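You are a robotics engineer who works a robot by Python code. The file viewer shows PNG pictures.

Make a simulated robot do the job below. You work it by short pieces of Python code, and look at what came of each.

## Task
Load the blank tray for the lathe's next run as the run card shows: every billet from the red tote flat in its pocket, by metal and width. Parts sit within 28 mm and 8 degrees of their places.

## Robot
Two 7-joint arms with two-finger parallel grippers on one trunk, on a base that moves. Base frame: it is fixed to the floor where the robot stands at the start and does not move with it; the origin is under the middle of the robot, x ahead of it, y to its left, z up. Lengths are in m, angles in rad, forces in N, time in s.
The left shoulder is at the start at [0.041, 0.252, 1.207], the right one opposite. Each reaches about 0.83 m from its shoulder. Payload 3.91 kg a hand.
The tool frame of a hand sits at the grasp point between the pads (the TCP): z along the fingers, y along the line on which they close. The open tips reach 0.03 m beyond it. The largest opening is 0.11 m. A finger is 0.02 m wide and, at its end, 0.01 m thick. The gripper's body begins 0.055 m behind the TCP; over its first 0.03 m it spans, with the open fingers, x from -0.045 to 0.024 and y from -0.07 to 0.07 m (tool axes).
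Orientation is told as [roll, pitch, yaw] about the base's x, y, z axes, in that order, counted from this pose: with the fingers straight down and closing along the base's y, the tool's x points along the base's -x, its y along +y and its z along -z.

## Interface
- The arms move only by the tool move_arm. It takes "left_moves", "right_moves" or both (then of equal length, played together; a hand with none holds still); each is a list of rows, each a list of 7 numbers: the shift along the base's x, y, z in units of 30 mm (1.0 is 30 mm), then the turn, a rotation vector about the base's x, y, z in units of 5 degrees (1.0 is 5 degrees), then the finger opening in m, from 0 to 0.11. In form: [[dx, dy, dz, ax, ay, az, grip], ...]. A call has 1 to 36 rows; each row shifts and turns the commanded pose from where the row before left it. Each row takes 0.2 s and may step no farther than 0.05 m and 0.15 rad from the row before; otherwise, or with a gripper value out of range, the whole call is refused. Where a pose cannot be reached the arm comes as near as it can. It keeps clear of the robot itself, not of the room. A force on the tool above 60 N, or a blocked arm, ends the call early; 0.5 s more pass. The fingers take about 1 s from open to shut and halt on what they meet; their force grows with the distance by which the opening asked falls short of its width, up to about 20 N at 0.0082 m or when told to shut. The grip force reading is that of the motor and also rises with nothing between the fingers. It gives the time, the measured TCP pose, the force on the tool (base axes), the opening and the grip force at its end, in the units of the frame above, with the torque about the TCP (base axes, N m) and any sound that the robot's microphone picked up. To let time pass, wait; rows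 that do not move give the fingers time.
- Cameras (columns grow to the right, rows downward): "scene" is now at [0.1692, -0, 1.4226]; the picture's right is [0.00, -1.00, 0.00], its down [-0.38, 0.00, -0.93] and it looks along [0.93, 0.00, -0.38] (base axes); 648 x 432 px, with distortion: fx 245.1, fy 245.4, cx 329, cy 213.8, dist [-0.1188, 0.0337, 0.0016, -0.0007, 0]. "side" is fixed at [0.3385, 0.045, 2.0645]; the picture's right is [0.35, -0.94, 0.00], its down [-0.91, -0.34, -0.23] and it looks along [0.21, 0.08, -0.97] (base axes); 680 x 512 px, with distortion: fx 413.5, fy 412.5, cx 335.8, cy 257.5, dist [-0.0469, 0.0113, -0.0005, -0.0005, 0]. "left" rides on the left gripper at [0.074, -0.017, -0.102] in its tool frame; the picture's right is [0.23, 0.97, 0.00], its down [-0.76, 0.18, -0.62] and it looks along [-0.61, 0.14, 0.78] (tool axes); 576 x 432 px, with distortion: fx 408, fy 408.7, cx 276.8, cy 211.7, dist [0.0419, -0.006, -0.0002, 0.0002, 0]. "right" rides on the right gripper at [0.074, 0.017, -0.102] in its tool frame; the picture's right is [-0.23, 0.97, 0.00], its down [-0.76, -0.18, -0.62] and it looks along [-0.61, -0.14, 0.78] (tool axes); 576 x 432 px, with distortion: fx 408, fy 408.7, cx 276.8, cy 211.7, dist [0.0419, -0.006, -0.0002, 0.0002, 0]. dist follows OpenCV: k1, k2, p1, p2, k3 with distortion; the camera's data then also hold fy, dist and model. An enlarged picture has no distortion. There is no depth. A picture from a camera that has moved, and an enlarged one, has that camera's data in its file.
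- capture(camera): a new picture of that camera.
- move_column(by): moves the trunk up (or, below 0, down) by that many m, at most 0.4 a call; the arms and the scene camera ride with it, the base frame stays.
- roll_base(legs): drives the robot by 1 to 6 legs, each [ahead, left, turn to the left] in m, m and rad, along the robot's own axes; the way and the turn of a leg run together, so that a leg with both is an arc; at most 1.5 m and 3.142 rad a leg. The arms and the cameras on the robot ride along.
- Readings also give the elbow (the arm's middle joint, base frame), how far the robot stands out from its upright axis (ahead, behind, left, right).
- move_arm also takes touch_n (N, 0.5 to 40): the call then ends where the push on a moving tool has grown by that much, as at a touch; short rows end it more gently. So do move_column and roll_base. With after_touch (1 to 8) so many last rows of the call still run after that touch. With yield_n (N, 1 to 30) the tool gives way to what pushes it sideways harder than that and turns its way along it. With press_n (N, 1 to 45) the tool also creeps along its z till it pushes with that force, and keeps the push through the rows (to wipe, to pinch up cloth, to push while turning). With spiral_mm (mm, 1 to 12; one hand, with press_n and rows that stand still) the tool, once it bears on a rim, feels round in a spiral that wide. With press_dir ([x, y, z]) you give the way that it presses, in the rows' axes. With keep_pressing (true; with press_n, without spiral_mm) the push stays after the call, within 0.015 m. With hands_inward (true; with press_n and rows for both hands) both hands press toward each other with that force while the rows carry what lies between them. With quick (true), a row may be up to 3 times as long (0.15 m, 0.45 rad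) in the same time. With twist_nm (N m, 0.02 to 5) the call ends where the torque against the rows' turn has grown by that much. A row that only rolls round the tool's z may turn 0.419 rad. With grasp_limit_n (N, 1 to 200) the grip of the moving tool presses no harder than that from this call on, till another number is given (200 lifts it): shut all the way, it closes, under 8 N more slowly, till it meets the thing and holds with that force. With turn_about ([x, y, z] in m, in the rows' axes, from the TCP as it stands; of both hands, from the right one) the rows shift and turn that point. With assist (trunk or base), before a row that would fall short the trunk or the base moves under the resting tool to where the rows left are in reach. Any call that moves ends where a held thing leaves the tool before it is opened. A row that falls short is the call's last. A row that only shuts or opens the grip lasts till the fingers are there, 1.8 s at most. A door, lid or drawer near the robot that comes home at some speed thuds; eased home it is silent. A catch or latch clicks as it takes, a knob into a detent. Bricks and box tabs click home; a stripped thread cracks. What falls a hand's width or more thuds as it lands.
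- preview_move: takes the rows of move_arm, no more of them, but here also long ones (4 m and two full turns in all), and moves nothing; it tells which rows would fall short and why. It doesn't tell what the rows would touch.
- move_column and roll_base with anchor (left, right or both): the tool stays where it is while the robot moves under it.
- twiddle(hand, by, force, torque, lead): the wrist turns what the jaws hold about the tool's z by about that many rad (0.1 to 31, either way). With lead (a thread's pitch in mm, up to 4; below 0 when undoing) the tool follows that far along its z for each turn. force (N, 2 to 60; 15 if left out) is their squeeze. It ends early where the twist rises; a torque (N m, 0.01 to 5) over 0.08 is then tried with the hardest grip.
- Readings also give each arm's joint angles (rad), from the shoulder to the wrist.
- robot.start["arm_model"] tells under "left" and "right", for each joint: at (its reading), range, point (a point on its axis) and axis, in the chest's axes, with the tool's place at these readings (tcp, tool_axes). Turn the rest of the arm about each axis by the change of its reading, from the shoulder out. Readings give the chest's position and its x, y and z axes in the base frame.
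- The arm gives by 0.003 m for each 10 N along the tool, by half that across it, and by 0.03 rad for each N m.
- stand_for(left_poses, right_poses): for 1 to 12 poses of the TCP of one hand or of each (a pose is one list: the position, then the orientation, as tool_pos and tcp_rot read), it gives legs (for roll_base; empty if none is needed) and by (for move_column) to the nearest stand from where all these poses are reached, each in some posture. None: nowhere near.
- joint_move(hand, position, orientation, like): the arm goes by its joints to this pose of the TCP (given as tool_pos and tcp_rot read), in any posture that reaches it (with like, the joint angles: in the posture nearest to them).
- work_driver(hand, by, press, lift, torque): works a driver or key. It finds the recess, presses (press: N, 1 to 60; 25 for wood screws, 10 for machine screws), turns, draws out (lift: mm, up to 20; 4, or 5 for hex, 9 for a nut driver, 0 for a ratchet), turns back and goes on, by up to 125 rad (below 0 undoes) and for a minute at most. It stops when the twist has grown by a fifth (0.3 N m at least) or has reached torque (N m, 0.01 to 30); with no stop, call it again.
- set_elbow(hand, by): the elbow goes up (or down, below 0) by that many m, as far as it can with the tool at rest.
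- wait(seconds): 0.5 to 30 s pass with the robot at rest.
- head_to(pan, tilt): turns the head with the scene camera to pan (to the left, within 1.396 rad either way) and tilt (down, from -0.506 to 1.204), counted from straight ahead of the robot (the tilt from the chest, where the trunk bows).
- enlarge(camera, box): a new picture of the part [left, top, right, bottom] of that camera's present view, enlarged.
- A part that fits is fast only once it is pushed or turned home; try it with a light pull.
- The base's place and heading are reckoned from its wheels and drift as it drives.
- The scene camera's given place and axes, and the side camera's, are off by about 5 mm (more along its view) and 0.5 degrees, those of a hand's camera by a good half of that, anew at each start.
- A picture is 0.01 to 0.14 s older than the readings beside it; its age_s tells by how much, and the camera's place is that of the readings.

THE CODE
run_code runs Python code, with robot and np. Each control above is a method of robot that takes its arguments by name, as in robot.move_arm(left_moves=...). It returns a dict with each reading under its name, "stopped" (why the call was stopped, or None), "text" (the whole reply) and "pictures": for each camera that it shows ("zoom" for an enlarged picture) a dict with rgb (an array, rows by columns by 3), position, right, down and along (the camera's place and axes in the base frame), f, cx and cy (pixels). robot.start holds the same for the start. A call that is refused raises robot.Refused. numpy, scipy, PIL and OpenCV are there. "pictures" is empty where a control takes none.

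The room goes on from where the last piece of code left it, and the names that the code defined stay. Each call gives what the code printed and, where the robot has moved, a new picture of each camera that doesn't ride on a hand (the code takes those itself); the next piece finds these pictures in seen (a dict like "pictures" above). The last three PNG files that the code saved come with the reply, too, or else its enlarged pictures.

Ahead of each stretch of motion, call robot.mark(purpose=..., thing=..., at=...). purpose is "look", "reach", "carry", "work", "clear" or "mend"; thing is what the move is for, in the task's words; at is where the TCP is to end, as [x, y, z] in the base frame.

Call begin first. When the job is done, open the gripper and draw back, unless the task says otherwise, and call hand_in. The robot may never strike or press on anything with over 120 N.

Request:
begin()

```text
The code runs in /workdir/runs/start0.
t: 0.0
left_tool_pos: [0.2723, 0.1244, 1.2848]
left_tcp_rot: [-0.001, 0.0, 0.0]
left_force: [-0.6, -0.4, -0.5]
left_torque: [0.01, -0.02, -0.02]
left_grip_width: 0.1104
left_finger_force: 0.0
left_joint angles: [2.243, 0.503, -0.988, 2.08, -0.873, 2.011, -1.307]
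left_elbow: [0.3182, 0.3894, 1.3272]
right_tool_pos: [0.2806, -0.1025, 1.34]
right_tcp_rot: [-0.001, 0.001, 0.0]
right_force: [-0.2, -0.3, -0.6]
right_torque: [0.02, -0.05, 0.02]
right_grip_width: 0.11
right_finger_force: 0.0
right_joint angles: [2.505, 0.475, -1.18, 1.868, 2.351, -1.962, 1.67]
right_elbow: [0.2841, -0.3798, 1.3921]
trunk travel left (down, up): [-0.463, 0.051]
robot x, y, heading: [-0.0027, -0.0024, -0.002]
stands out: [0.395, 0.28, 0.465, 0.45]
chest position: [0.0216, 0.0001, 1.2133]
chest axes: [[0.9484, 0.0, -0.317], [0.0, 1.0, 0.0], [0.317, 0.0, 0.9484]]
head pan, tilt: [0.0, 0.389]
at 0 s; pictures: scene, side
```

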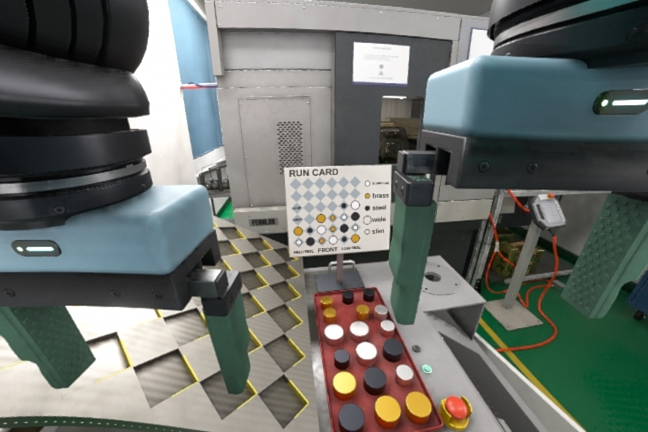

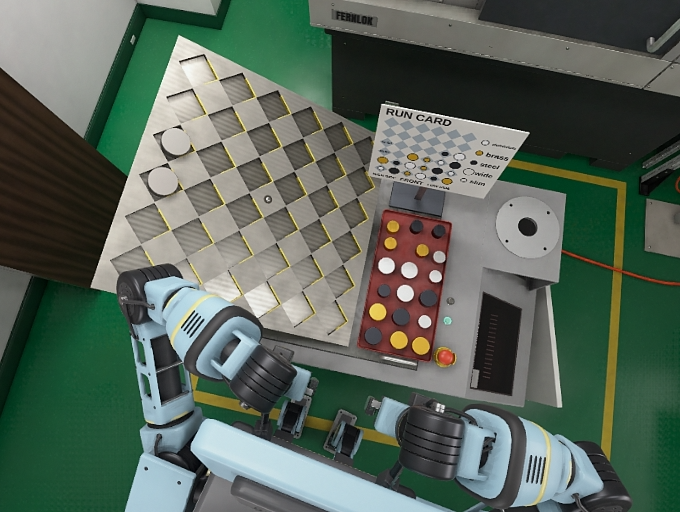

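```python
from PIL import Image
print(robot.start.keys())
r=robot.enlarge(camera='scene', box=[280,158,400,264])
print(r['text'])
z1=r['pictures']['zoom']; print({k:v for k,v in z1.items() if k!='rgb'}, z1['rgb'].shape)
Image.fromarray(z1['rgb']).save('card.png')
r=robot.enlarge(camera='side', box=[365,95,535,205])
z2=r['pictures']['zoom']; Image.fromarray(z2['rgb']).save('card2.png')
r=robot.enlarge(camera='side', box=[330,195,490,375])
z3=r['pictures']['zoom']; Image.fromarray(z3['rgb']).save('tote.png')
```

```text
dict_keys(['stopped', 'text', 't', 'left_tool_pos', 'left_tcp_rot', 'left_force', 'left_torque', 'left_grip_width', 'left_finger_force', 'left_joint angles', 'left_elbow', 'right_tool_pos', 'right_tcp_rot', 'right_force', 'right_torque', 'right_grip_width', 'right_finger_force', 'right_joint angles', 'right_elbow', 'trunk travel left (down, up)', 'robot x, y, heading', 'stands out', 'chest position', 'chest axes', 'head pan, tilt', 'pictures', 'arm_model'])
4.05 times; it has an f, cx and cy of its own
{'position': array([ 0.1692, -0.    ,  1.4226]), 'right': array([ 0., -1.,  0.]), 'down': array([-0.3799,  0.    , -0.925 ]), 'along': array([ 0.925 ,  0.    , -0.3799]), 'f': 993.6, 'cx': 277.9, 'cy': 230.0, 'age_s': 0.023} (436, 648, 3)
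at 0 s; pictures: card.png, card2.png, tote.png
```

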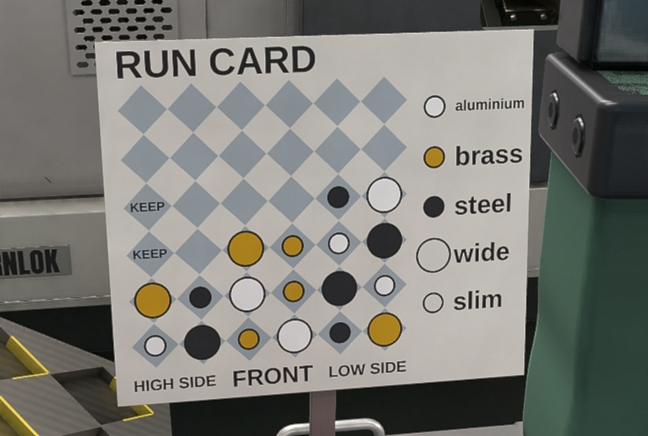

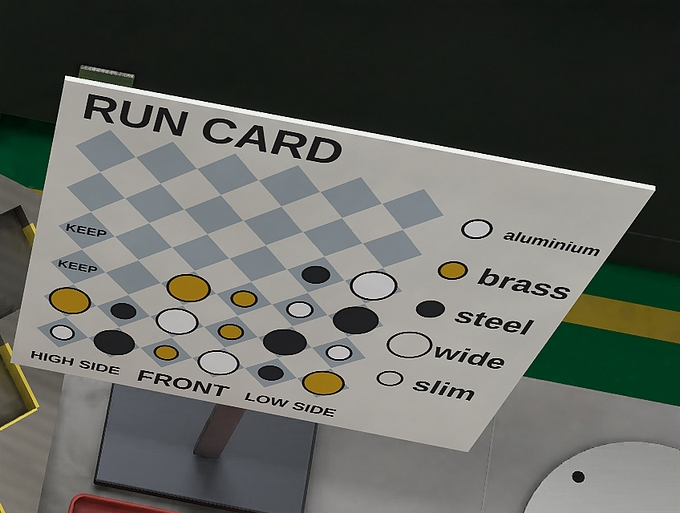

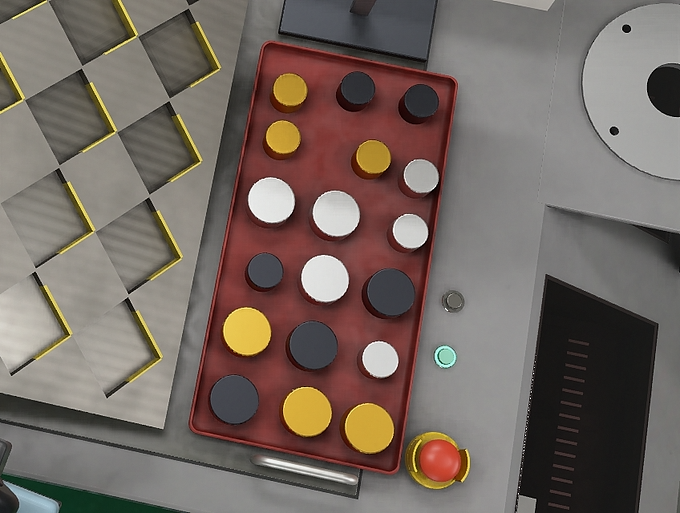

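```python
r=robot.enlarge(camera='side', box=[80,25,400,365])
z4=r['pictures']['zoom']; Image.fromarray(z4['rgb']).save('tray.png'); print({k:v for k,v in z4.items() if k!='rgb'}, z4['rgb'].shape)
r=robot.enlarge(camera='scene', box=[290,270,490,432])
z5=r['pictures']['zoom']; Image.fromarray(z5['rgb']).save('tote2.png'); print({k:v for k,v in z5.items() if k!='rgb'}, z5['rgb'].shape)
r=robot.enlarge(camera='scene', box=[100,220,340,432])
z6=r['pictures']['zoom']; Image.fromarray(z6['rgb']).save('tray2.png'); print({k:v for k,v in z6.items() if k!='rgb'}, z6['rgb'].shape)
print({k:v for k,v in z3.items() if k!='rgb'}, z3['rgb'].shape)
for c in robot.start['pictures']: print(c,{k:v for k,v in robot.start['pictures'][c].items() if k!='rgb'})
print(robot.start['arm_model'])
```

```text
{'position': array([0.3385, 0.045 , 2.0645]), 'right': array([ 0.3492, -0.9371,  0.    ]), 'down': array([-0.9127, -0.3401, -0.2266]), 'along': array([ 0.2123,  0.0791, -0.974 ]), 'f': 607.3, 'cx': 485.0, 'cy': 351.5, 'age_s': 0.029} (513, 680, 3)
{'position': array([ 0.1692, -0.    ,  1.4226]), 'right': array([ 0., -1.,  0.]), 'down': array([-0.3799,  0.    , -0.925 ]), 'along': array([ 0.925 ,  0.    , -0.3799]), 'f': 577.9, 'cx': 162.3, 'cy': -133.5, 'age_s': 0.023} (436, 648, 3)
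{'position': array([ 0.1692, -0.    ,  1.4226]), 'right': array([ 0., -1.,  0.]), 'down': array([-0.3799,  0.    , -0.925 ]), 'along': array([ 0.925 ,  0.    , -0.3799]), 'f': 455.9, 'cx': 548.4, 'cy': -11.6, 'age_s': 0.023} (436, 648, 3)
{'position': array([0.3385, 0.045 , 2.0645]), 'right': array([ 0.3492, -0.9371,  0.    ]), 'down': array([-0.9127, -0.3401, -0.2266]), 'along': array([ 0.2123,  0.0791, -0.974 ]), 'f': 1164.7, 'cx': 128.4, 'cy': 177.6, 'age_s': 0.029} (513, 680, 3)
scene {'position': array([ 0.1692, -0.    ,  1.4226]), 'right': array([ 0., -1.,  0.]), 'down': array([-0.3799,  0.    , -0.925 ]), 'along': array([ 0.925 ,  0.    , -0.3799]), 'f': 245.1, 'cx': 329.0, 'cy': 213.8, 'fy': 245.4, 'dist': array([-0.1188,  0.0337,  0.0016, -0.0007,  0.    ]), 'model': 'radial', 'age_s': 0.023}
right {'position': array([ 0.2076, -0.0855,  1.4411]), 'right': array([0.2276, 0.9738, 0.0016]), 'down': array([ 0.7613, -0.179 ,  0.6232]), 'along': array([ 0.6071, -0.1406, -0.782 ]), 'f': 408.0, 'cx': 276.8, 'cy': 211.7, 'fy': 408.7, 'dist': array([ 0.0419, -0.006 , -0.0002,  0.0002,  0.    ]), 'model': 'radial', 'age_s': 0.039}
left {'position': array([0.199 , 0.1076, 1.3882]), 'right': array([-2.269e-01,  9.739e-01, -8.000e-04]), 'down': array([0.7621, 0.178 , 0.6225]), 'along': array([ 0.6064,  0.1406, -0.7826]), 'f': 408.0, 'cx': 276.8, 'cy': 211.7, 'fy': 408.7, 'dist': array([ 0.0419, -0.006 , -0.0002,  0.0002,  0.    ]), 'model': 'radial', 'age_s': 0.022}
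side {'position': array([0.3385, 0.045 , 2.0645]), 'right': array([ 0.3492, -0.9371,  0.    ]), 'down': array([-0.9127, -0.3401, -0.2266]), 'along': array([ 0.2123,  0.0791, -0.974 ]), 'f': 413.5, 'cx': 335.8, 'cy': 257.5, 'fy': 412.5, 'dist': array([-0.0469,  0.0113, -0.0005, -0.0005,  0.    ]), 'model': 'radial', 'age_s': 0.029}
{'left': {'at': [2.24345, 0.50335, -0.98786, 2.08026, -0.87232, 2.00992, -1.3069], 'range': [[-1.15192, 2.96706], [-0.40143, 2.56563], [-2.56563, 2.56563], [0.03491, 2.51327], [-2.86234, 2.86234], [-2.00713, 2.00713], [-3.00197, 3.00197]], 'point': [[0.02, 0.182, 0.0], [0.02, 0.252, 0.0], [0.0884, 0.3002, 0.0545], [0.2472, 0.3906, 0.2021], [0.2295, 0.3066, 0.2586], [0.1546, 0.1241, 0.3273], [0.172, 0.1241, 0.2751]], 'axis': [[0.0, -1.0, 0.0], [-0.623, 0.0, 0.7822], [-0.6852, -0.4824, -0.5457], [0.7278, -0.4822, -0.4876], [0.3586, 0.8737, -0.3287], [0.9157, -0.2608, 0.3058], [-0.3167, 0.0003, 0.9485]], 'slides': [False, False, False, False, False, False, False], 'tcp': [0.2147, 0.1241, 0.1471], 'tool_axes': [[-0.9485, -0.0001, -0.3167], [0.0, 1.0, -0.0003], [0.3167, -0.0003, -0.9485]]}, 'right': {'at': [2.50402, 0.47456, -1.17897, 1.8682, 2.35078, -1.96158, 1.67045], 'range': [[-1.15192, 2.96706], [-0.40143, 2.56563], [-2.56563, 2.56563], [0.03491, 2.51327], [-2.86234, 2.86234], [-2.00713, 2.00713], [-3.00197, 3.00197]], 'point': [[0.02, -0.182, 0.0], [0.02, -0.252, 0.0], [0.0729, -0.2976, 0.0714], [0.1946, -0.3794, 0.2549], [0.1888, -0.2949, 0.313], [0.1453, -0.1027, 0.3824], [0.1627, -0.1027, 0.3303]], 'axis': [[0.0, -1.0, 0.0], [0.8035, 0.0, -0.5953], [0.5295, -0.4569, 0.7147], [-0.8465, -0.3397, 0.41], [-0.2082, 0.9199, 0.3323], [0.9437, 0.0996, 0.3155], [0.3171, 0.0003, -0.9484]], 'slides': [False, False, False, False, False, False, False],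 'tcp': [0.2055, -0.1026, 0.2022], 'tool_axes': [[-0.9484, -0.0001, -0.3171], [-0.0002, 1.0, 0.0003], [0.3171, 0.0003, -0.9484]]}}
at 0 s; pictures: tray.png, tote2.png, tray2.png
```

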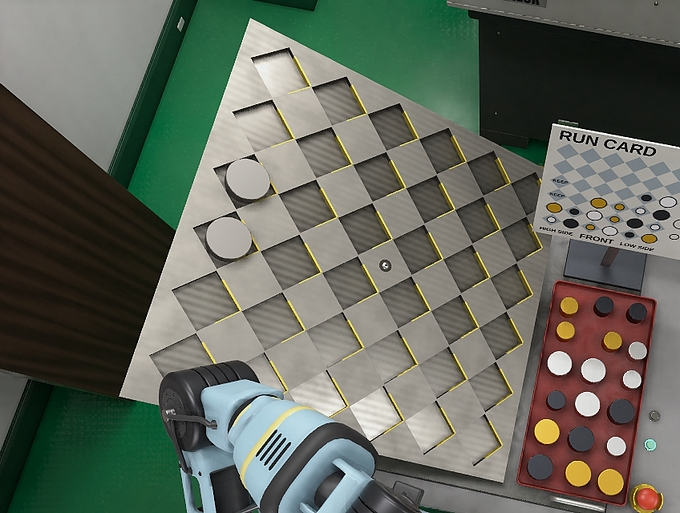

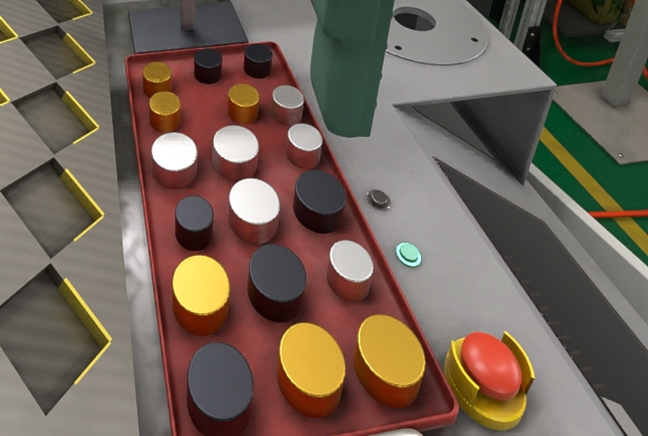

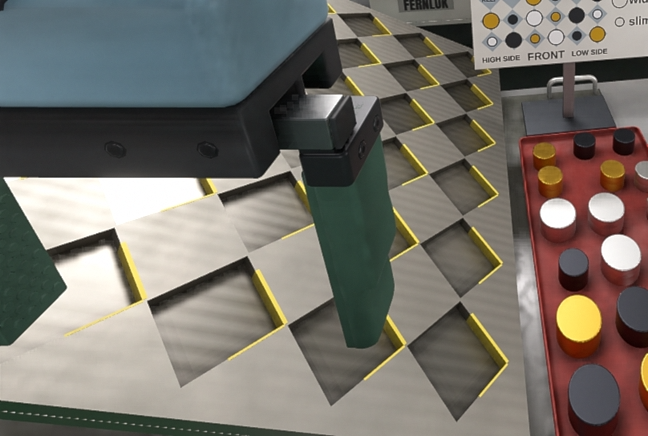

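```python
import cv2, pickle
def save(p,name,scale=1):
    im=Image.fromarray(p['rgb'])
    if scale!=1: im=im.resize((int(im.width*scale),int(im.height*scale)),Image.LANCZOS)
    im.save(name)
L0=robot.capture(camera='left')['pictures']['left']
R0=robot.capture(camera='right')['pictures']['right']
save(L0,'L0.png',1.5); save(R0,'R0.png',1.5)
SC0=robot.capture(camera='scene')['pictures']['scene']
SD0=robot.capture(camera='side')['pictures']['side']
save(SC0,'SC0.png',2)
```

```text
at 0 s; pictures: L0.png, R0.png, SC0.png
```

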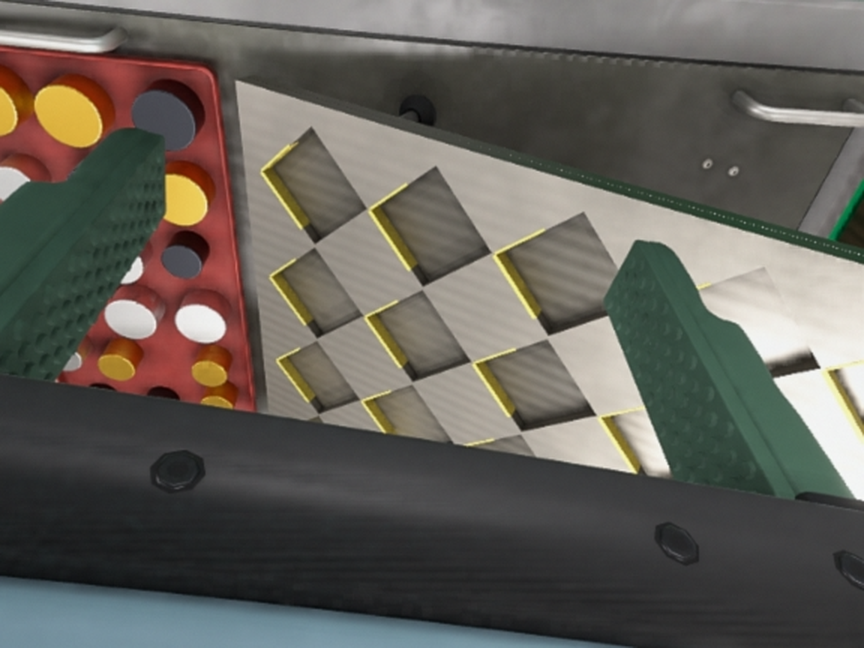

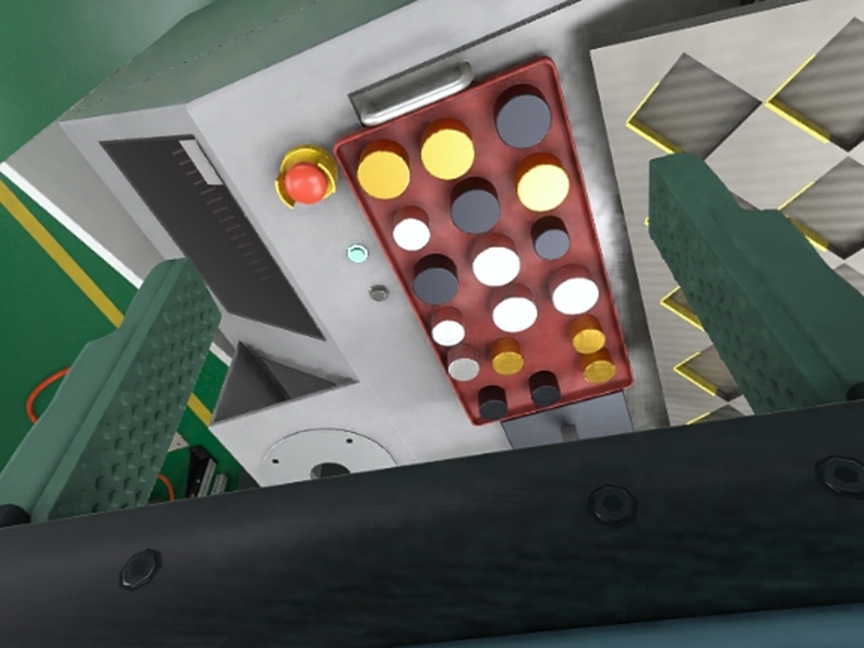

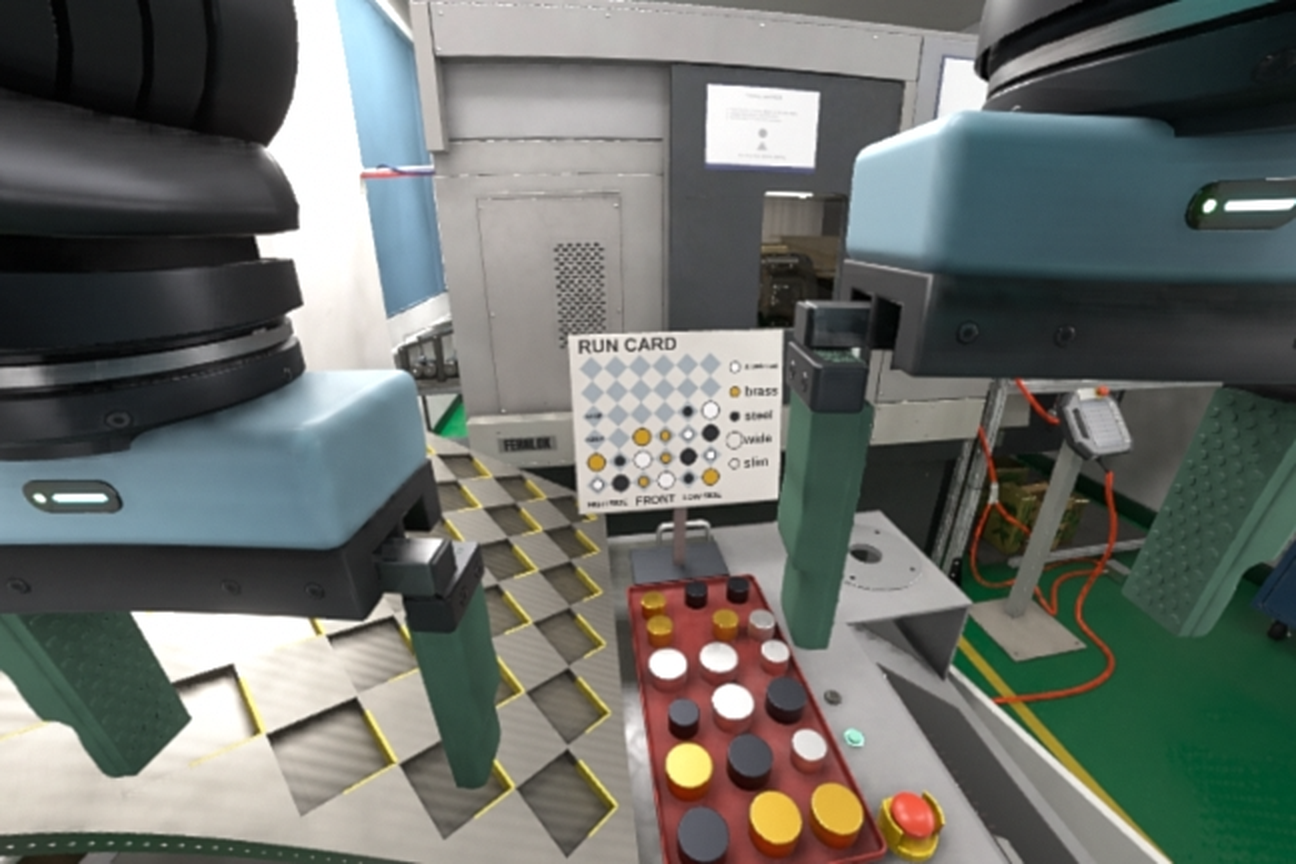

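```python
from scipy.optimize import least_squares
from scipy.spatial.transform import Rotation as Rot
def camR(p): return np.array([p['right'],p['down'],p['along']],float)
def Kd(p):
    K=np.array([[p['f'],0,p['cx']],[0,p.get('fy',p['f']),p['cy']],[0,0,1.]])
    return K,np.array(p.get('dist',np.zeros(5)),float)
def orth(R):
    u,s,vt=np.linalg.svd(R); return u@vt
def ray(p,uv):
    K,d=Kd(p)
    x=cv2.undistortPointsIter(np.array(uv,float).reshape(-1,1,2),K,d,None,None,(3,50,1e-9)).reshape(-1,2)
    v=np.c_[x,np.ones(len(x))]@orth(camR(p))
    return v/np.linalg.norm(v,axis=1,keepdims=True)
def proj(p,X):
    K,d=Kd(p)
    Xc=(np.array(X,float).reshape(-1,3)-p['position'])@orth(camR(p)).T
    return cv2.projectPoints(Xc,np.zeros(3),np.zeros(3),K,d)[0].reshape(-1,2)
def tri(obs):
    A=np.zeros((3,3));b=np.zeros(3)
    for p,uv in obs:
        v=ray(p,uv)[0];M=np.eye(3)-np.outer(v,v);A+=M;b+=M@p['position']
    X=np.linalg.solve(A,b)
    return X,[np.round(proj(p,X)[0]-uv,1) for p,uv in obs]
def onplane(p,uv,n,d):
    v=ray(p,uv);t=(d-np.dot(n,p['position']))/(v@n);return p['position']+v*t[:,None]
side_px=[(290,90),(357,88),(421,101),(282,137),(373,157),(421,176),(271,200),(336,213),(410,231),(265,270),(325,278),(391,292),(247,331),(313,345),(380,358),(234,399),(307,411),(369,427)]
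scene_px=[(157,71),(208,57),(258,52),(165,102),(243,94),(288,97),(174,150),(235,143),(304,137),(194,213),(254,201),(320,192),(201,281),(277,272),(350,261),(220,378),(311,358),(390,349)]
for i,(a,b) in enumerate(zip(side_px,scene_px)):
    X,e=tri([(z3,a),(z5,b)]);print(i,X.round(4),e)
```

```text
0 [0.7337 0.0106 0.9173] [array([3.8, 1.1]), array([-3.3,  0.2])]
1 [ 0.7596 -0.0539  0.9169] [array([4.2, 1.5]), array([-3.5,  0.1])]
2 [ 0.7688 -0.1194  0.9174] [array([3.8, 1.7]), array([-3.3, -0. ])]
3 [0.6835 0.0016 0.9169] [array([4.4, 1.3]), array([-4.1,  0.3])]
4 [ 0.6948 -0.0908  0.9183] [array([3.5, 1.5]), array([-3.3, -0. ])]
5 [ 0.6935 -0.1431  0.9153] [array([3.8, 2. ]), array([-3.7, -0.2])]
6 [ 0.6174 -0.0084  0.9164] [array([3.7, 1.2]), array([-3.7,  0.2])]
7 [ 0.6274 -0.0738  0.9156] [array([3.5, 1.5]), array([-3.5, -0. ])]
8 [ 0.6352 -0.149   0.916 ] [array([3.4, 1.9]), array([-3.6, -0.3])]
9 [ 0.5482 -0.0259  0.9143] [array([3.7, 1.3]), array([-4.2,  0.2])]
10 [ 0.5611 -0.0843  0.914 ] [array([3.5, 1.7]), array([-4. , -0.2])]
11 [ 0.57   -0.1498  0.9154] [array([3.4, 2.1]), array([-4.1, -0.5])]
12 [ 0.4842 -0.0285  0.9187] [array([3.7, 1.4]), array([-4.5,  0.1])]
13 [ 0.4937 -0.0938  0.916 ] [array([3.6, 1.9]), array([-4.6, -0.4])]
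14 [ 0.5043 -0.1593  0.9145] [array([3.4, 2.3]), array([-4.7, -0.8])]
15 [ 0.418  -0.0384  0.9161] [array([3.7, 1.5]), array([-5.2, -0. ])]
16 [ 0.4313 -0.1082  0.9156] [array([3.3, 2. ]), array([-5. , -0.8])]
17 [ 0.4371 -0.1691  0.9167] [array([3.4, 2.7]), array([-5.7, -1.6])]
at 0 s; pictures: none, as the robot has not moved
```

```python
def zoom(cam,box,name=None):
    z=robot.enlarge(camera=cam,box=box)['pictures']['zoom']
    if name: save(z,name)
    return z
zr1=zoom('right',[205,25,455,295],'zr1.png')
zl1=zoom('left',[150,45,450,300],'zl1.png')
zl2=zoom('left',[0,20,190,280],'zl2.png')
for z in (zr1,zl1,zl2): print({k:v for k,v in z.items() if k!='rgb'}, z['rgb'].shape)
```

```text
{'position': array([ 0.2076, -0.0855,  1.4411]), 'right': array([0.2276, 0.9738, 0.0016]), 'down': array([ 0.7613, -0.179 ,  0.6232]), 'along': array([ 0.6071, -0.1406, -0.782 ]), 'f': 663.6, 'cx': 202.5, 'cy': 300.2, 'age_s': 0.039} (435, 576, 3)
{'position': array([0.199 , 0.1076, 1.3882]), 'right': array([-2.269e-01,  9.739e-01, -8.000e-04]), 'down': array([0.7621, 0.178 , 0.6225]), 'along': array([ 0.6064,  0.1406, -0.7826]), 'f': 701.3, 'cx': 248.7, 'cy': 284.0, 'age_s': 0.022} (435, 576, 3)
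{'position': array([0.199 , 0.1076, 1.3882]), 'right': array([-2.269e-01,  9.739e-01, -8.000e-04]), 'down': array([0.7621, 0.178 , 0.6225]), 'along': array([ 0.6064,  0.1406, -0.7826]), 'f': 689.9, 'cx': 497.4, 'cy': 320.1, 'age_s': 0.022} (435, 576, 3)
at 0 s; pictures: zr1.png, zl1.png, zl2.png
```

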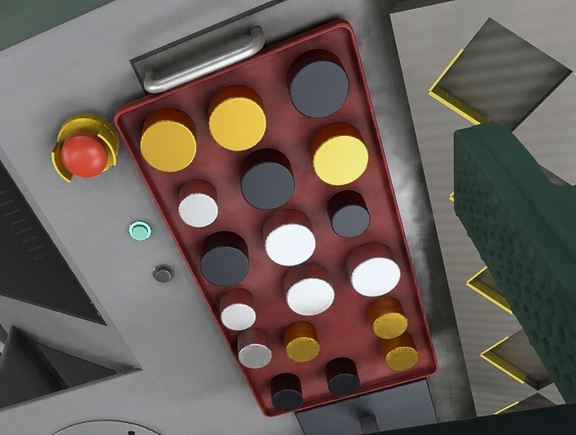

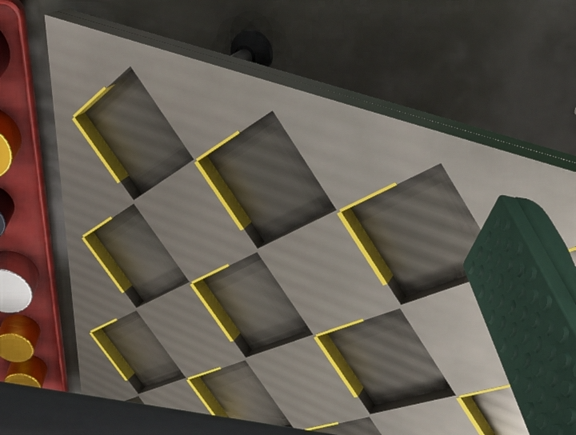

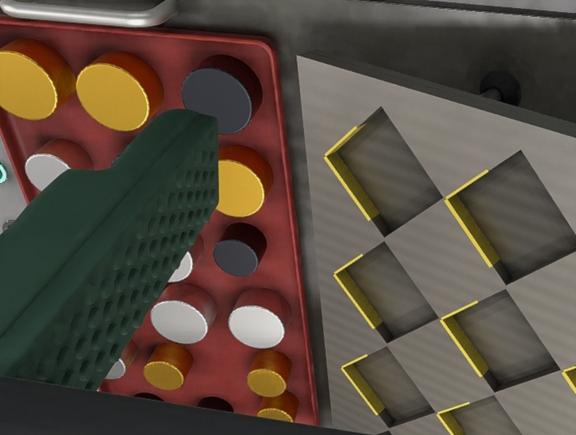

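```python
zs1=zoom('side',[255,230,395,355],'zs1.png')
zs2=zoom('side',[85,110,245,300],'zs2.png')
zs3=zoom('side',[200,130,390,280],'zs3.png')
for z in (zs1,zs2,zs3): print({k:v for k,v in z.items() if k in('f','cx','cy')}, z['rgb'].shape)
```

```text
{'f': 1686.3, 'cx': 384.2, 'cy': 112.6} (513, 680, 3)
{'f': 1092.7, 'cx': 798.3, 'cy': 398.4} (513, 680, 3)
{'f': 1399.9, 'cx': 479.4, 'cy': 436.4} (513, 680, 3)
at 0 s; pictures: zs1.png, zs2.png, zs3.png
```

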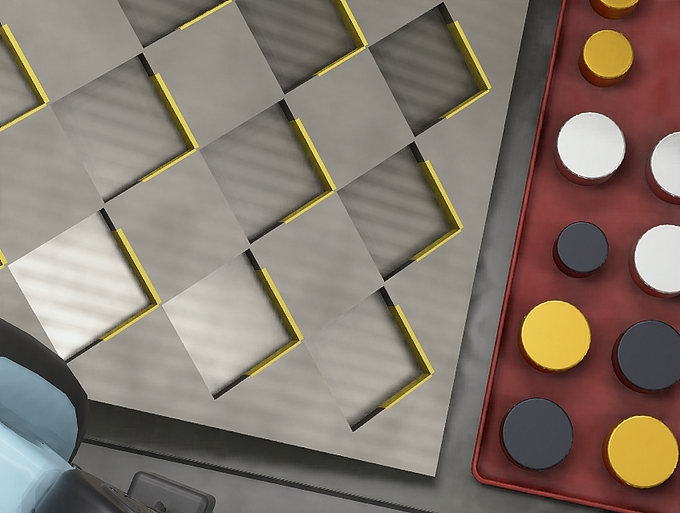

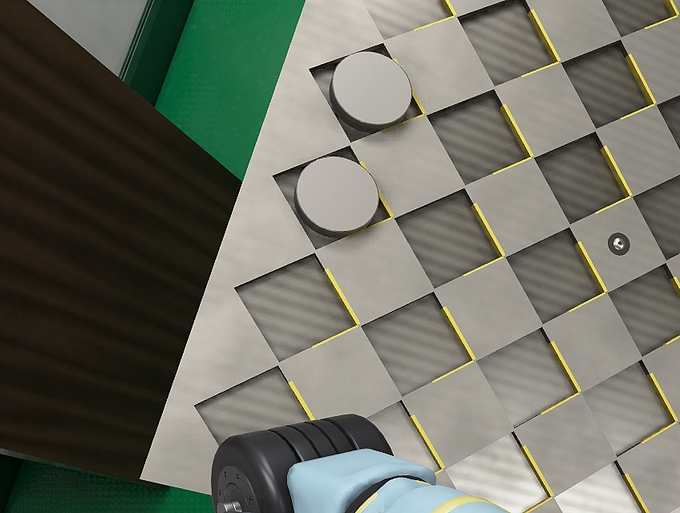

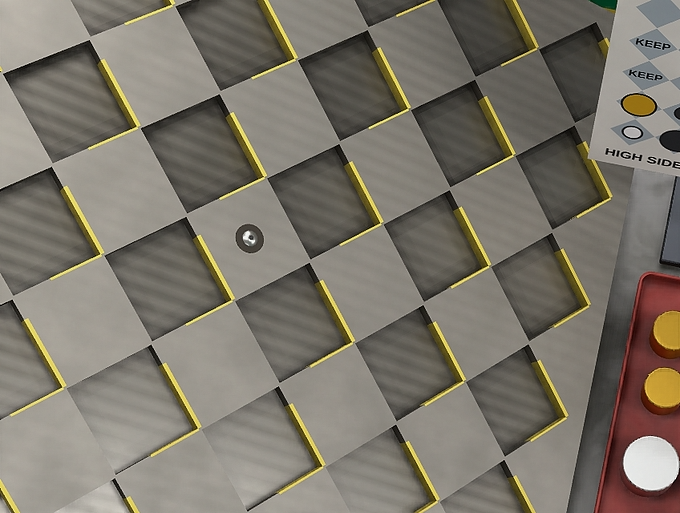

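```python
# observations
OB=[]  # (camname, pic, kind, key, uv)
def addp(cam,pic,d):
    for (c,r),cs in d.items():
        for k,uv in cs.items(): OB.append((cam,pic,'p',(c,r,k),np.array(uv,float)))
addp('side',zs1,{(5,0):dict(l=(433,374),f=(352,432),b=(384,286)),(4,0):dict(l=(302,340),f=(214,399),b=(249,248),h=(163,305)),(3,0):dict(l=(160,304),f=(64,361),b=(103,208),h=(9,264)),
 (5,1):dict(l=(463,228),f=(385,281),b=(414,142),h=(337,192)),(4,1):dict(l=(335,191),f=(250,244),b=(283,99),h=(199,150)),(3,1):dict(l=(197,149),f=(105,203),b=(141,53),h=(51,103)),(5,2):dict(l=(491,90),b=(443,2),f=(415,137),h=(369,48)),(4,2):dict(l=(367,46),f=(284,95))})
addp('side',zs2,{(0,1):dict(h=(234,288),b=(316,253),l=(358,325),f=(279,362)),(0,0):dict(h=(194,405),b=(277,366)),(0,2):dict(h=(272,176),b=(351,146),l=(393,217),f=(317,249)),(0,3):dict(h=(309,68),b=(384,43),l=(425,114),f=(352,142)),(1,1):dict(h=(361,326),b=(435,292),l=(474,360),f=(402,397))})
addp('side',zs3,{(5,3):dict(l=(590,304),b=(554,233)),(5,4):dict(l=(611,198)),(3,3):dict(l=(383,223),b=(339,145),h=(268,178)),(2,3):dict(l=(266,177),b=(219,95),h=(141,128))})
addp('left',zl1,{(5,0):dict(l=(73,118),f=(130,67),h=(193,158),b=(134,199)),(4,0):dict(l=(195,160),f=(273,111),h=(335,209),b=(259,248)),(3,0):dict(l=(338,211),f=(441,164),b=(402,304)),(5,1):dict(l=(82,237),f=(135,204),h=(188,281),b=(137,307)),(4,1):dict(l=(191,283),f=(258,253),h=(311,333),b=(246,357)),(3,1):dict(l=(315,336),f=(401,309),h=(454,395),b=(370,413)),(5,2):dict(l=(90,332),f=(137,311),h=(185,377),b=(139,394))})
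addp('scene',z6,{(5,0):dict(l=(508,362),b=(461,303),h=(408,347),f=(457,421)),(4,0):dict(l=(405,346),f=(331,405),h=(288,325)),(3,0):dict(l=(286,324),b=(247,256),h=(148,300),f=(181,387)),(2,0):dict(l=(146,299),b=(114,228)),(5,1):dict(l=(502,264),b=(465,218),h=(420,243),f=(461,297)),(5,2):dict(l=(498,194)),(3,1):dict(h=(218,196),b=(291,171),f=(249,251))})
addp('right',zr1,{(5,0):dict(l=(429,91),f=(490,17),h=(571,71)),(5,2):dict(l=(466,282)),(5,3):dict(l=(481,354))})
right_px=[(401,355),(343,380),(287,395),(390,324),(302,347),(254,354),(376,276),(310,296),(238,316),(349,220),(290,244),(224,265),(340,160),(267,185),(198,209),(319,88),(237,123),(168,145)]
left_px={16:(113,96),15:(217,100),9:(237,256),6:(257,326),7:(179,321),4:(166,373),3:(267,379)}
for i in range(18):
    OB.append(('side',z3,'b',i,np.array(side_px[i],float)));OB.append(('scene',z5,'b',i,np.array(scene_px[i],float)));OB.append(('right',zr1,'b',i,np.array(right_px[i],float)))
for i,uv in left_px.items(): OB.append(('left',zl2,'b',i,np.array(uv,float)))
CN=['side','scene','left','right']
def corr(p,c):
    q=dict(p);R=orth(camR(p))
    q['position']=p['position']+R.T@c[:3]
    R2=Rot.from_rotvec(c[3:6]).as_matrix()@R
    q['right'],q['down'],q['along']=R2
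    return q
CO=dict(l=(1,0),h=(-1,0),f=(0,-1),b=(0,1))
def trayR(t): # columns u(low side), v(back), n
    return Rot.from_euler('ZXY',t[3:6]).as_matrix()@np.array([[0,1,0],[-1,0,0],[0,0,1.]])
def traypt(t,u,v,w=0): return t[:3]+trayR(t)@np.array([u,v,w])
def res(x,show=False):
    t=x[:9];B=x[9:9+36].reshape(18,2);zb=x[45];C=x[46:].reshape(4,6);out=[];cache={}
    for cam,pic,kind,key,uv in OB:
        if id(pic) not in cache: cache[id(pic)]=corr(pic,C[CN.index(cam)])
        q=cache[id(pic)]
        if kind=='p':
            c,r,k=key;X=traypt(t,c*t[6]+CO[k][0]*t[8],r*t[7]+CO[k][1]*t[8])
        else: X=np.r_[B[key],zb]
        Xc=camR(q)@(X-q['position']);e=np.array([q['f']*Xc[0]/Xc[2]+q['cx'],q['f']*Xc[1]/Xc[2]+q['cy']])-uv
        out+=list(e/0.8)
        if show and np.abs(e).max()>1.5: print(cam,kind,key,e.round(1))
    for j,s in enumerate([1,1,.6,.6]):
        out+=list(C[j,:3]/(np.array([.004,.004,.007])*s))+list(C[j,3:]/(.006*s))
    return np.array(out)
B0=np.array([tri([(z3,a),(z5,b)])[0][:2] for a,b in zip(side_px,scene_px)])
x0=np.r_[0.35,0.55,1.15,-0.1,0.4,0,0.1,0.1,0.05,B0.ravel(),0.916,np.zeros(24)]
s=least_squares(res,x0,x_scale='jac');res(s.x,True)
np.set_printoptions(precision=4,suppress=True,linewidth=160)
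print(s.cost,len(s.fun));T=s.x[:9];print(T,np.degrees(T[3:6]));print(trayR(T));BP=s.x[9:45].reshape(18,2);print(BP,s.x[45]);CC=s.x[46:].reshape(4,6);print(CC)
cov=np.linalg.inv(s.jac.T@s.jac);print(np.sqrt(np.diag(cov))[[0,1,2,3,4,5,6,7,8,9,10,45]])
```

```text
side p (5, 0, 'f') [1.6 0. ]
side p (4, 0, 'l') [-1.7  0.5]
side p (3, 0, 'l') [-2.  -0.1]
side p (3, 0, 'f') [0.6 3.4]
side p (5, 1, 'l') [-1.9  1.1]
side p (4, 1, 'l') [-1.5 -0.7]
side p (3, 1, 'l') [-1.5 -0.7]
side p (3, 1, 'b') [ 2.  -0.8]
side p (5, 2, 'l') [-1.6 -0.7]
side p (4, 2, 'l') [-1.6 -0.1]
side p (0, 0, 'b') [ 1.7 -0.9]
side p (3, 3, 'l') [-1.8  0.1]
side p (2, 3, 'l') [-1.6 -0. ]
left p (4, 0, 'l') [2.1 0.5]
left p (4, 0, 'b') [-2.   0.3]
left p (3, 0, 'l') [2.6 0.5]
left p (3, 0, 'b') [-1.6  0.5]
left p (5, 1, 'f') [-2.  -0.8]
left p (4, 1, 'h') [1.7 1.1]
left p (3, 1, 'f') [-1.6 -0.9]
scene p (5, 0, 'b') [-0.1 -2.8]
scene p (5, 0, 'h') [-0.5 -1.7]
scene p (2, 0, 'l') [-2.4  1.3]
scene p (5, 1, 'b') [-1.5 -1.3]
scene p (3, 1, 'h') [ 0.2 -1.9]
scene p (3, 1, 'f') [0.6 1.6]
right b 1 [0.4 1.8]
right b 2 [-0.1  1.9]
left b 3 [0.3 1.7]
195.38871280282055 364
[0.3584 0.5037 1.2097 0.1489 0.5041 0.0001 0.0978 0.0978 0.0475] [ 8.5325 28.8842  0.0067]
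[[ 0.1299  0.9889  0.0718]
 [-0.8659  0.1484 -0.4777]
 [-0.483  -0.0001  0.8756]]
[[ 0.7305  0.0096]
 [ 0.7558 -0.0543]
 [ 0.7654 -0.1191]
 [ 0.6808  0.0003]
 [ 0.6933 -0.0912]
 [ 0.6911 -0.1428]
 [ 0.616  -0.0096]
 [ 0.6258 -0.0748]
 [ 0.6342 -0.149 ]
 [ 0.5464 -0.0273]
 [ 0.5596 -0.0846]
 [ 0.5692 -0.1497]
 [ 0.485  -0.03  ]
 [ 0.4937 -0.0946]
 [ 0.5036 -0.1592]
 [ 0.4182 -0.0399]
 [ 0.4315 -0.1091]
 [ 0.4377 -0.1695]] 0.9240238718162027
[[ 0.0032 -0.0028  0.0035  0.0041 -0.002   0.0005]
 [-0.0008 -0.0039  0.0025  0.0008  0.0039  0.0019]
 [-0.0001  0.0001  0.0017  0.0036  0.0007  0.0031]
 [-0.0002 -0.0024 -0.0036  0.0017  0.0024 -0.0015]]
[0.0027 0.0046 0.0033 0.0026 0.0025 0.0029 0.0009 0.0009 0.0004 0.0054 0.0022 0.0054]
at 0 s; pictures: none, as the robot has not moved
```

```python
zs4=zoom('side',[170,320,480,500],'zs4.png')
zc1=zoom('scene',[322,355,440,432],'zc1.png')
zc2=zoom('scene',[310,275,410,370],'zc2.png')
for z in (zs4,zc1,zc2): print({k:v for k,v in z.items() if k in('f','cx','cy')}, z['rgb'].shape)
cs=lambda p:corr(p,CC[0]); cc=lambda p:corr(p,CC[1])
print({k:v for k,v in z2.items() if k in('f','cx','cy')})
for a,b in [((65,76),(96,42)),((655,186),(534,30)),((469,451),(523,375)),((14,361),(118,406))]:
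    print(tri([(cs(z2),a),(cc(z1),b)]))
```

```text
{'f': 887.4, 'cx': 363.5, 'cy': -72.4} (513, 680, 3)
{'f': 1146.9, 'cx': 54.8, 'cy': -684.2} (436, 648, 3)
{'f': 1034.4, 'cx': 184.4, 'cy': -259.9} (436, 648, 3)
{'f': 1620.6, 'cx': -114.7, 'cy': 684.4}
(array([0.859 , 0.1301, 1.2835]), [array([0.6, 0.1]), array([-0.4,  0. ])])
(array([ 0.9072, -0.1845,  1.2828]), [array([0.5, 0.2]), array([-0.4,  0. ])])
(array([ 0.8597, -0.1916,  1.0184]), [array([-0.8, -0.4]), array([0.8, 0. ])])
(array([0.8126, 0.1223, 1.0188]), [array([-1.9, -0.3]), array([ 1.7, -0.2])])
at 0 s; pictures: zs4.png, zc1.png, zc2.png
```

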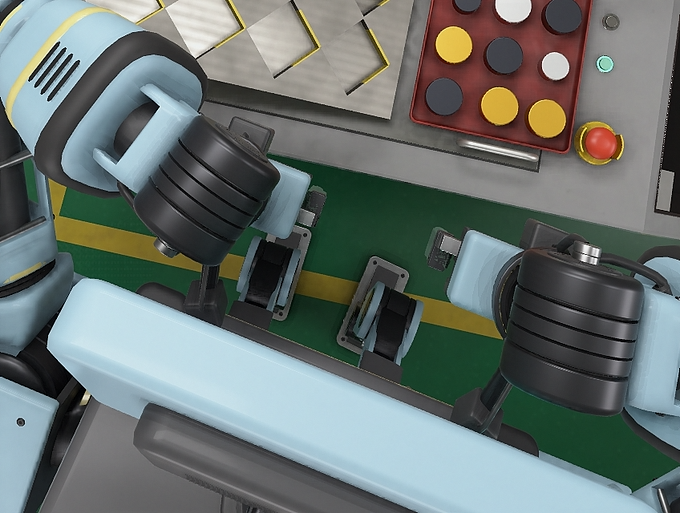

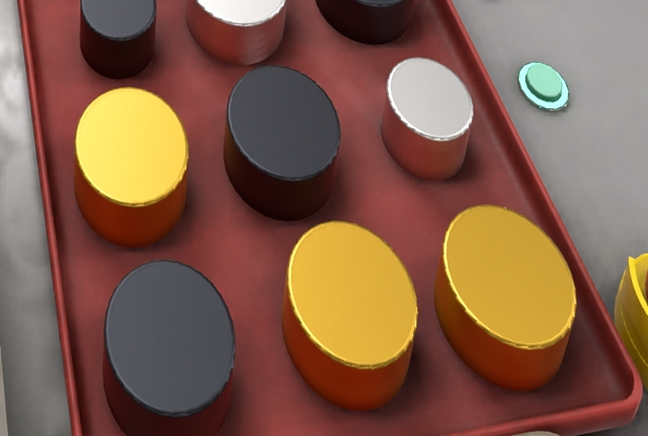

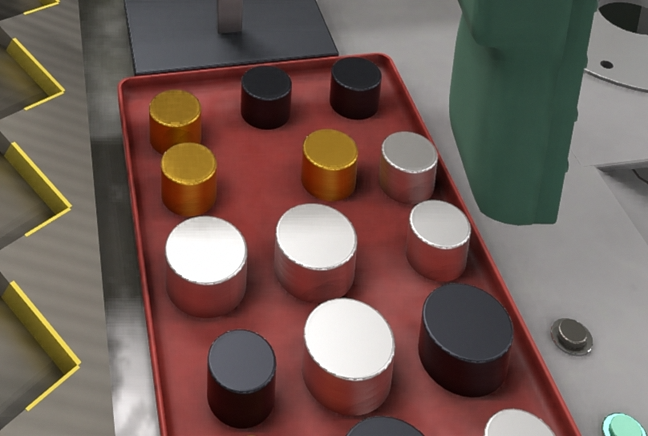

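```python
ZB=s.x[45]
WIDE={6,7,10,11,12,13,15,16,17}
def circ(c,r,n=np.array([0,0,1.]),N=60):
    a=np.cross(n,[1,0,0]);a/=np.linalg.norm(a);b=np.cross(n,a);th=np.linspace(0,2*np.pi,N)
    return c+r*(np.outer(np.cos(th),a)+np.outer(np.sin(th),b))
def draw(p,curves,name,scale=2,cols=None):
    im=cv2.resize(p['rgb'],None,fx=scale,fy=scale,interpolation=cv2.INTER_CUBIC).copy()
    for i,cu in enumerate(curves):
        cu=np.array(cu)
        if (((cu-p['position'])@p['along'])<0.01).any(): continue
        uv=(proj(p,cu)+0.5)*scale-0.5
        if np.abs(uv).max()>1e4: continue
        cv2.polylines(im,[np.round(uv*16).astype(np.int32)],False,(0,255,0) if cols is None else cols[i],1,cv2.LINE_AA,4)
    Image.fromarray(im).save(name)
def bcurves(H,dw=0.048,ds=0.036):
    out=[]
    for i in range(18):
        r=(dw if i in WIDE else ds)/2
        out+=[circ(np.r_[BP[i],ZB],r),circ(np.r_[BP[i],ZB-H],r)]
    return out
draw(cc(zc1),bcurves(0.032),'o1.png');draw(cc(zc2),bcurves(0.032),'o2.png')
def pocket(c,r,w=0): return np.array([traypt(T,c*T[6]+a*T[8],r*T[7]+b*T[8],w) for a,b in [(1,0),(0,1),(-1,0),(0,-1),(1,0)]])
draw(corr(zl1,CC[2]),[pocket(c,r,w) for c in range(6) for r in range(4) for w in (0,-0.012)],'o3.png')
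```

```text
at 0 s; pictures: o1.png, o2.png, o3.png
```

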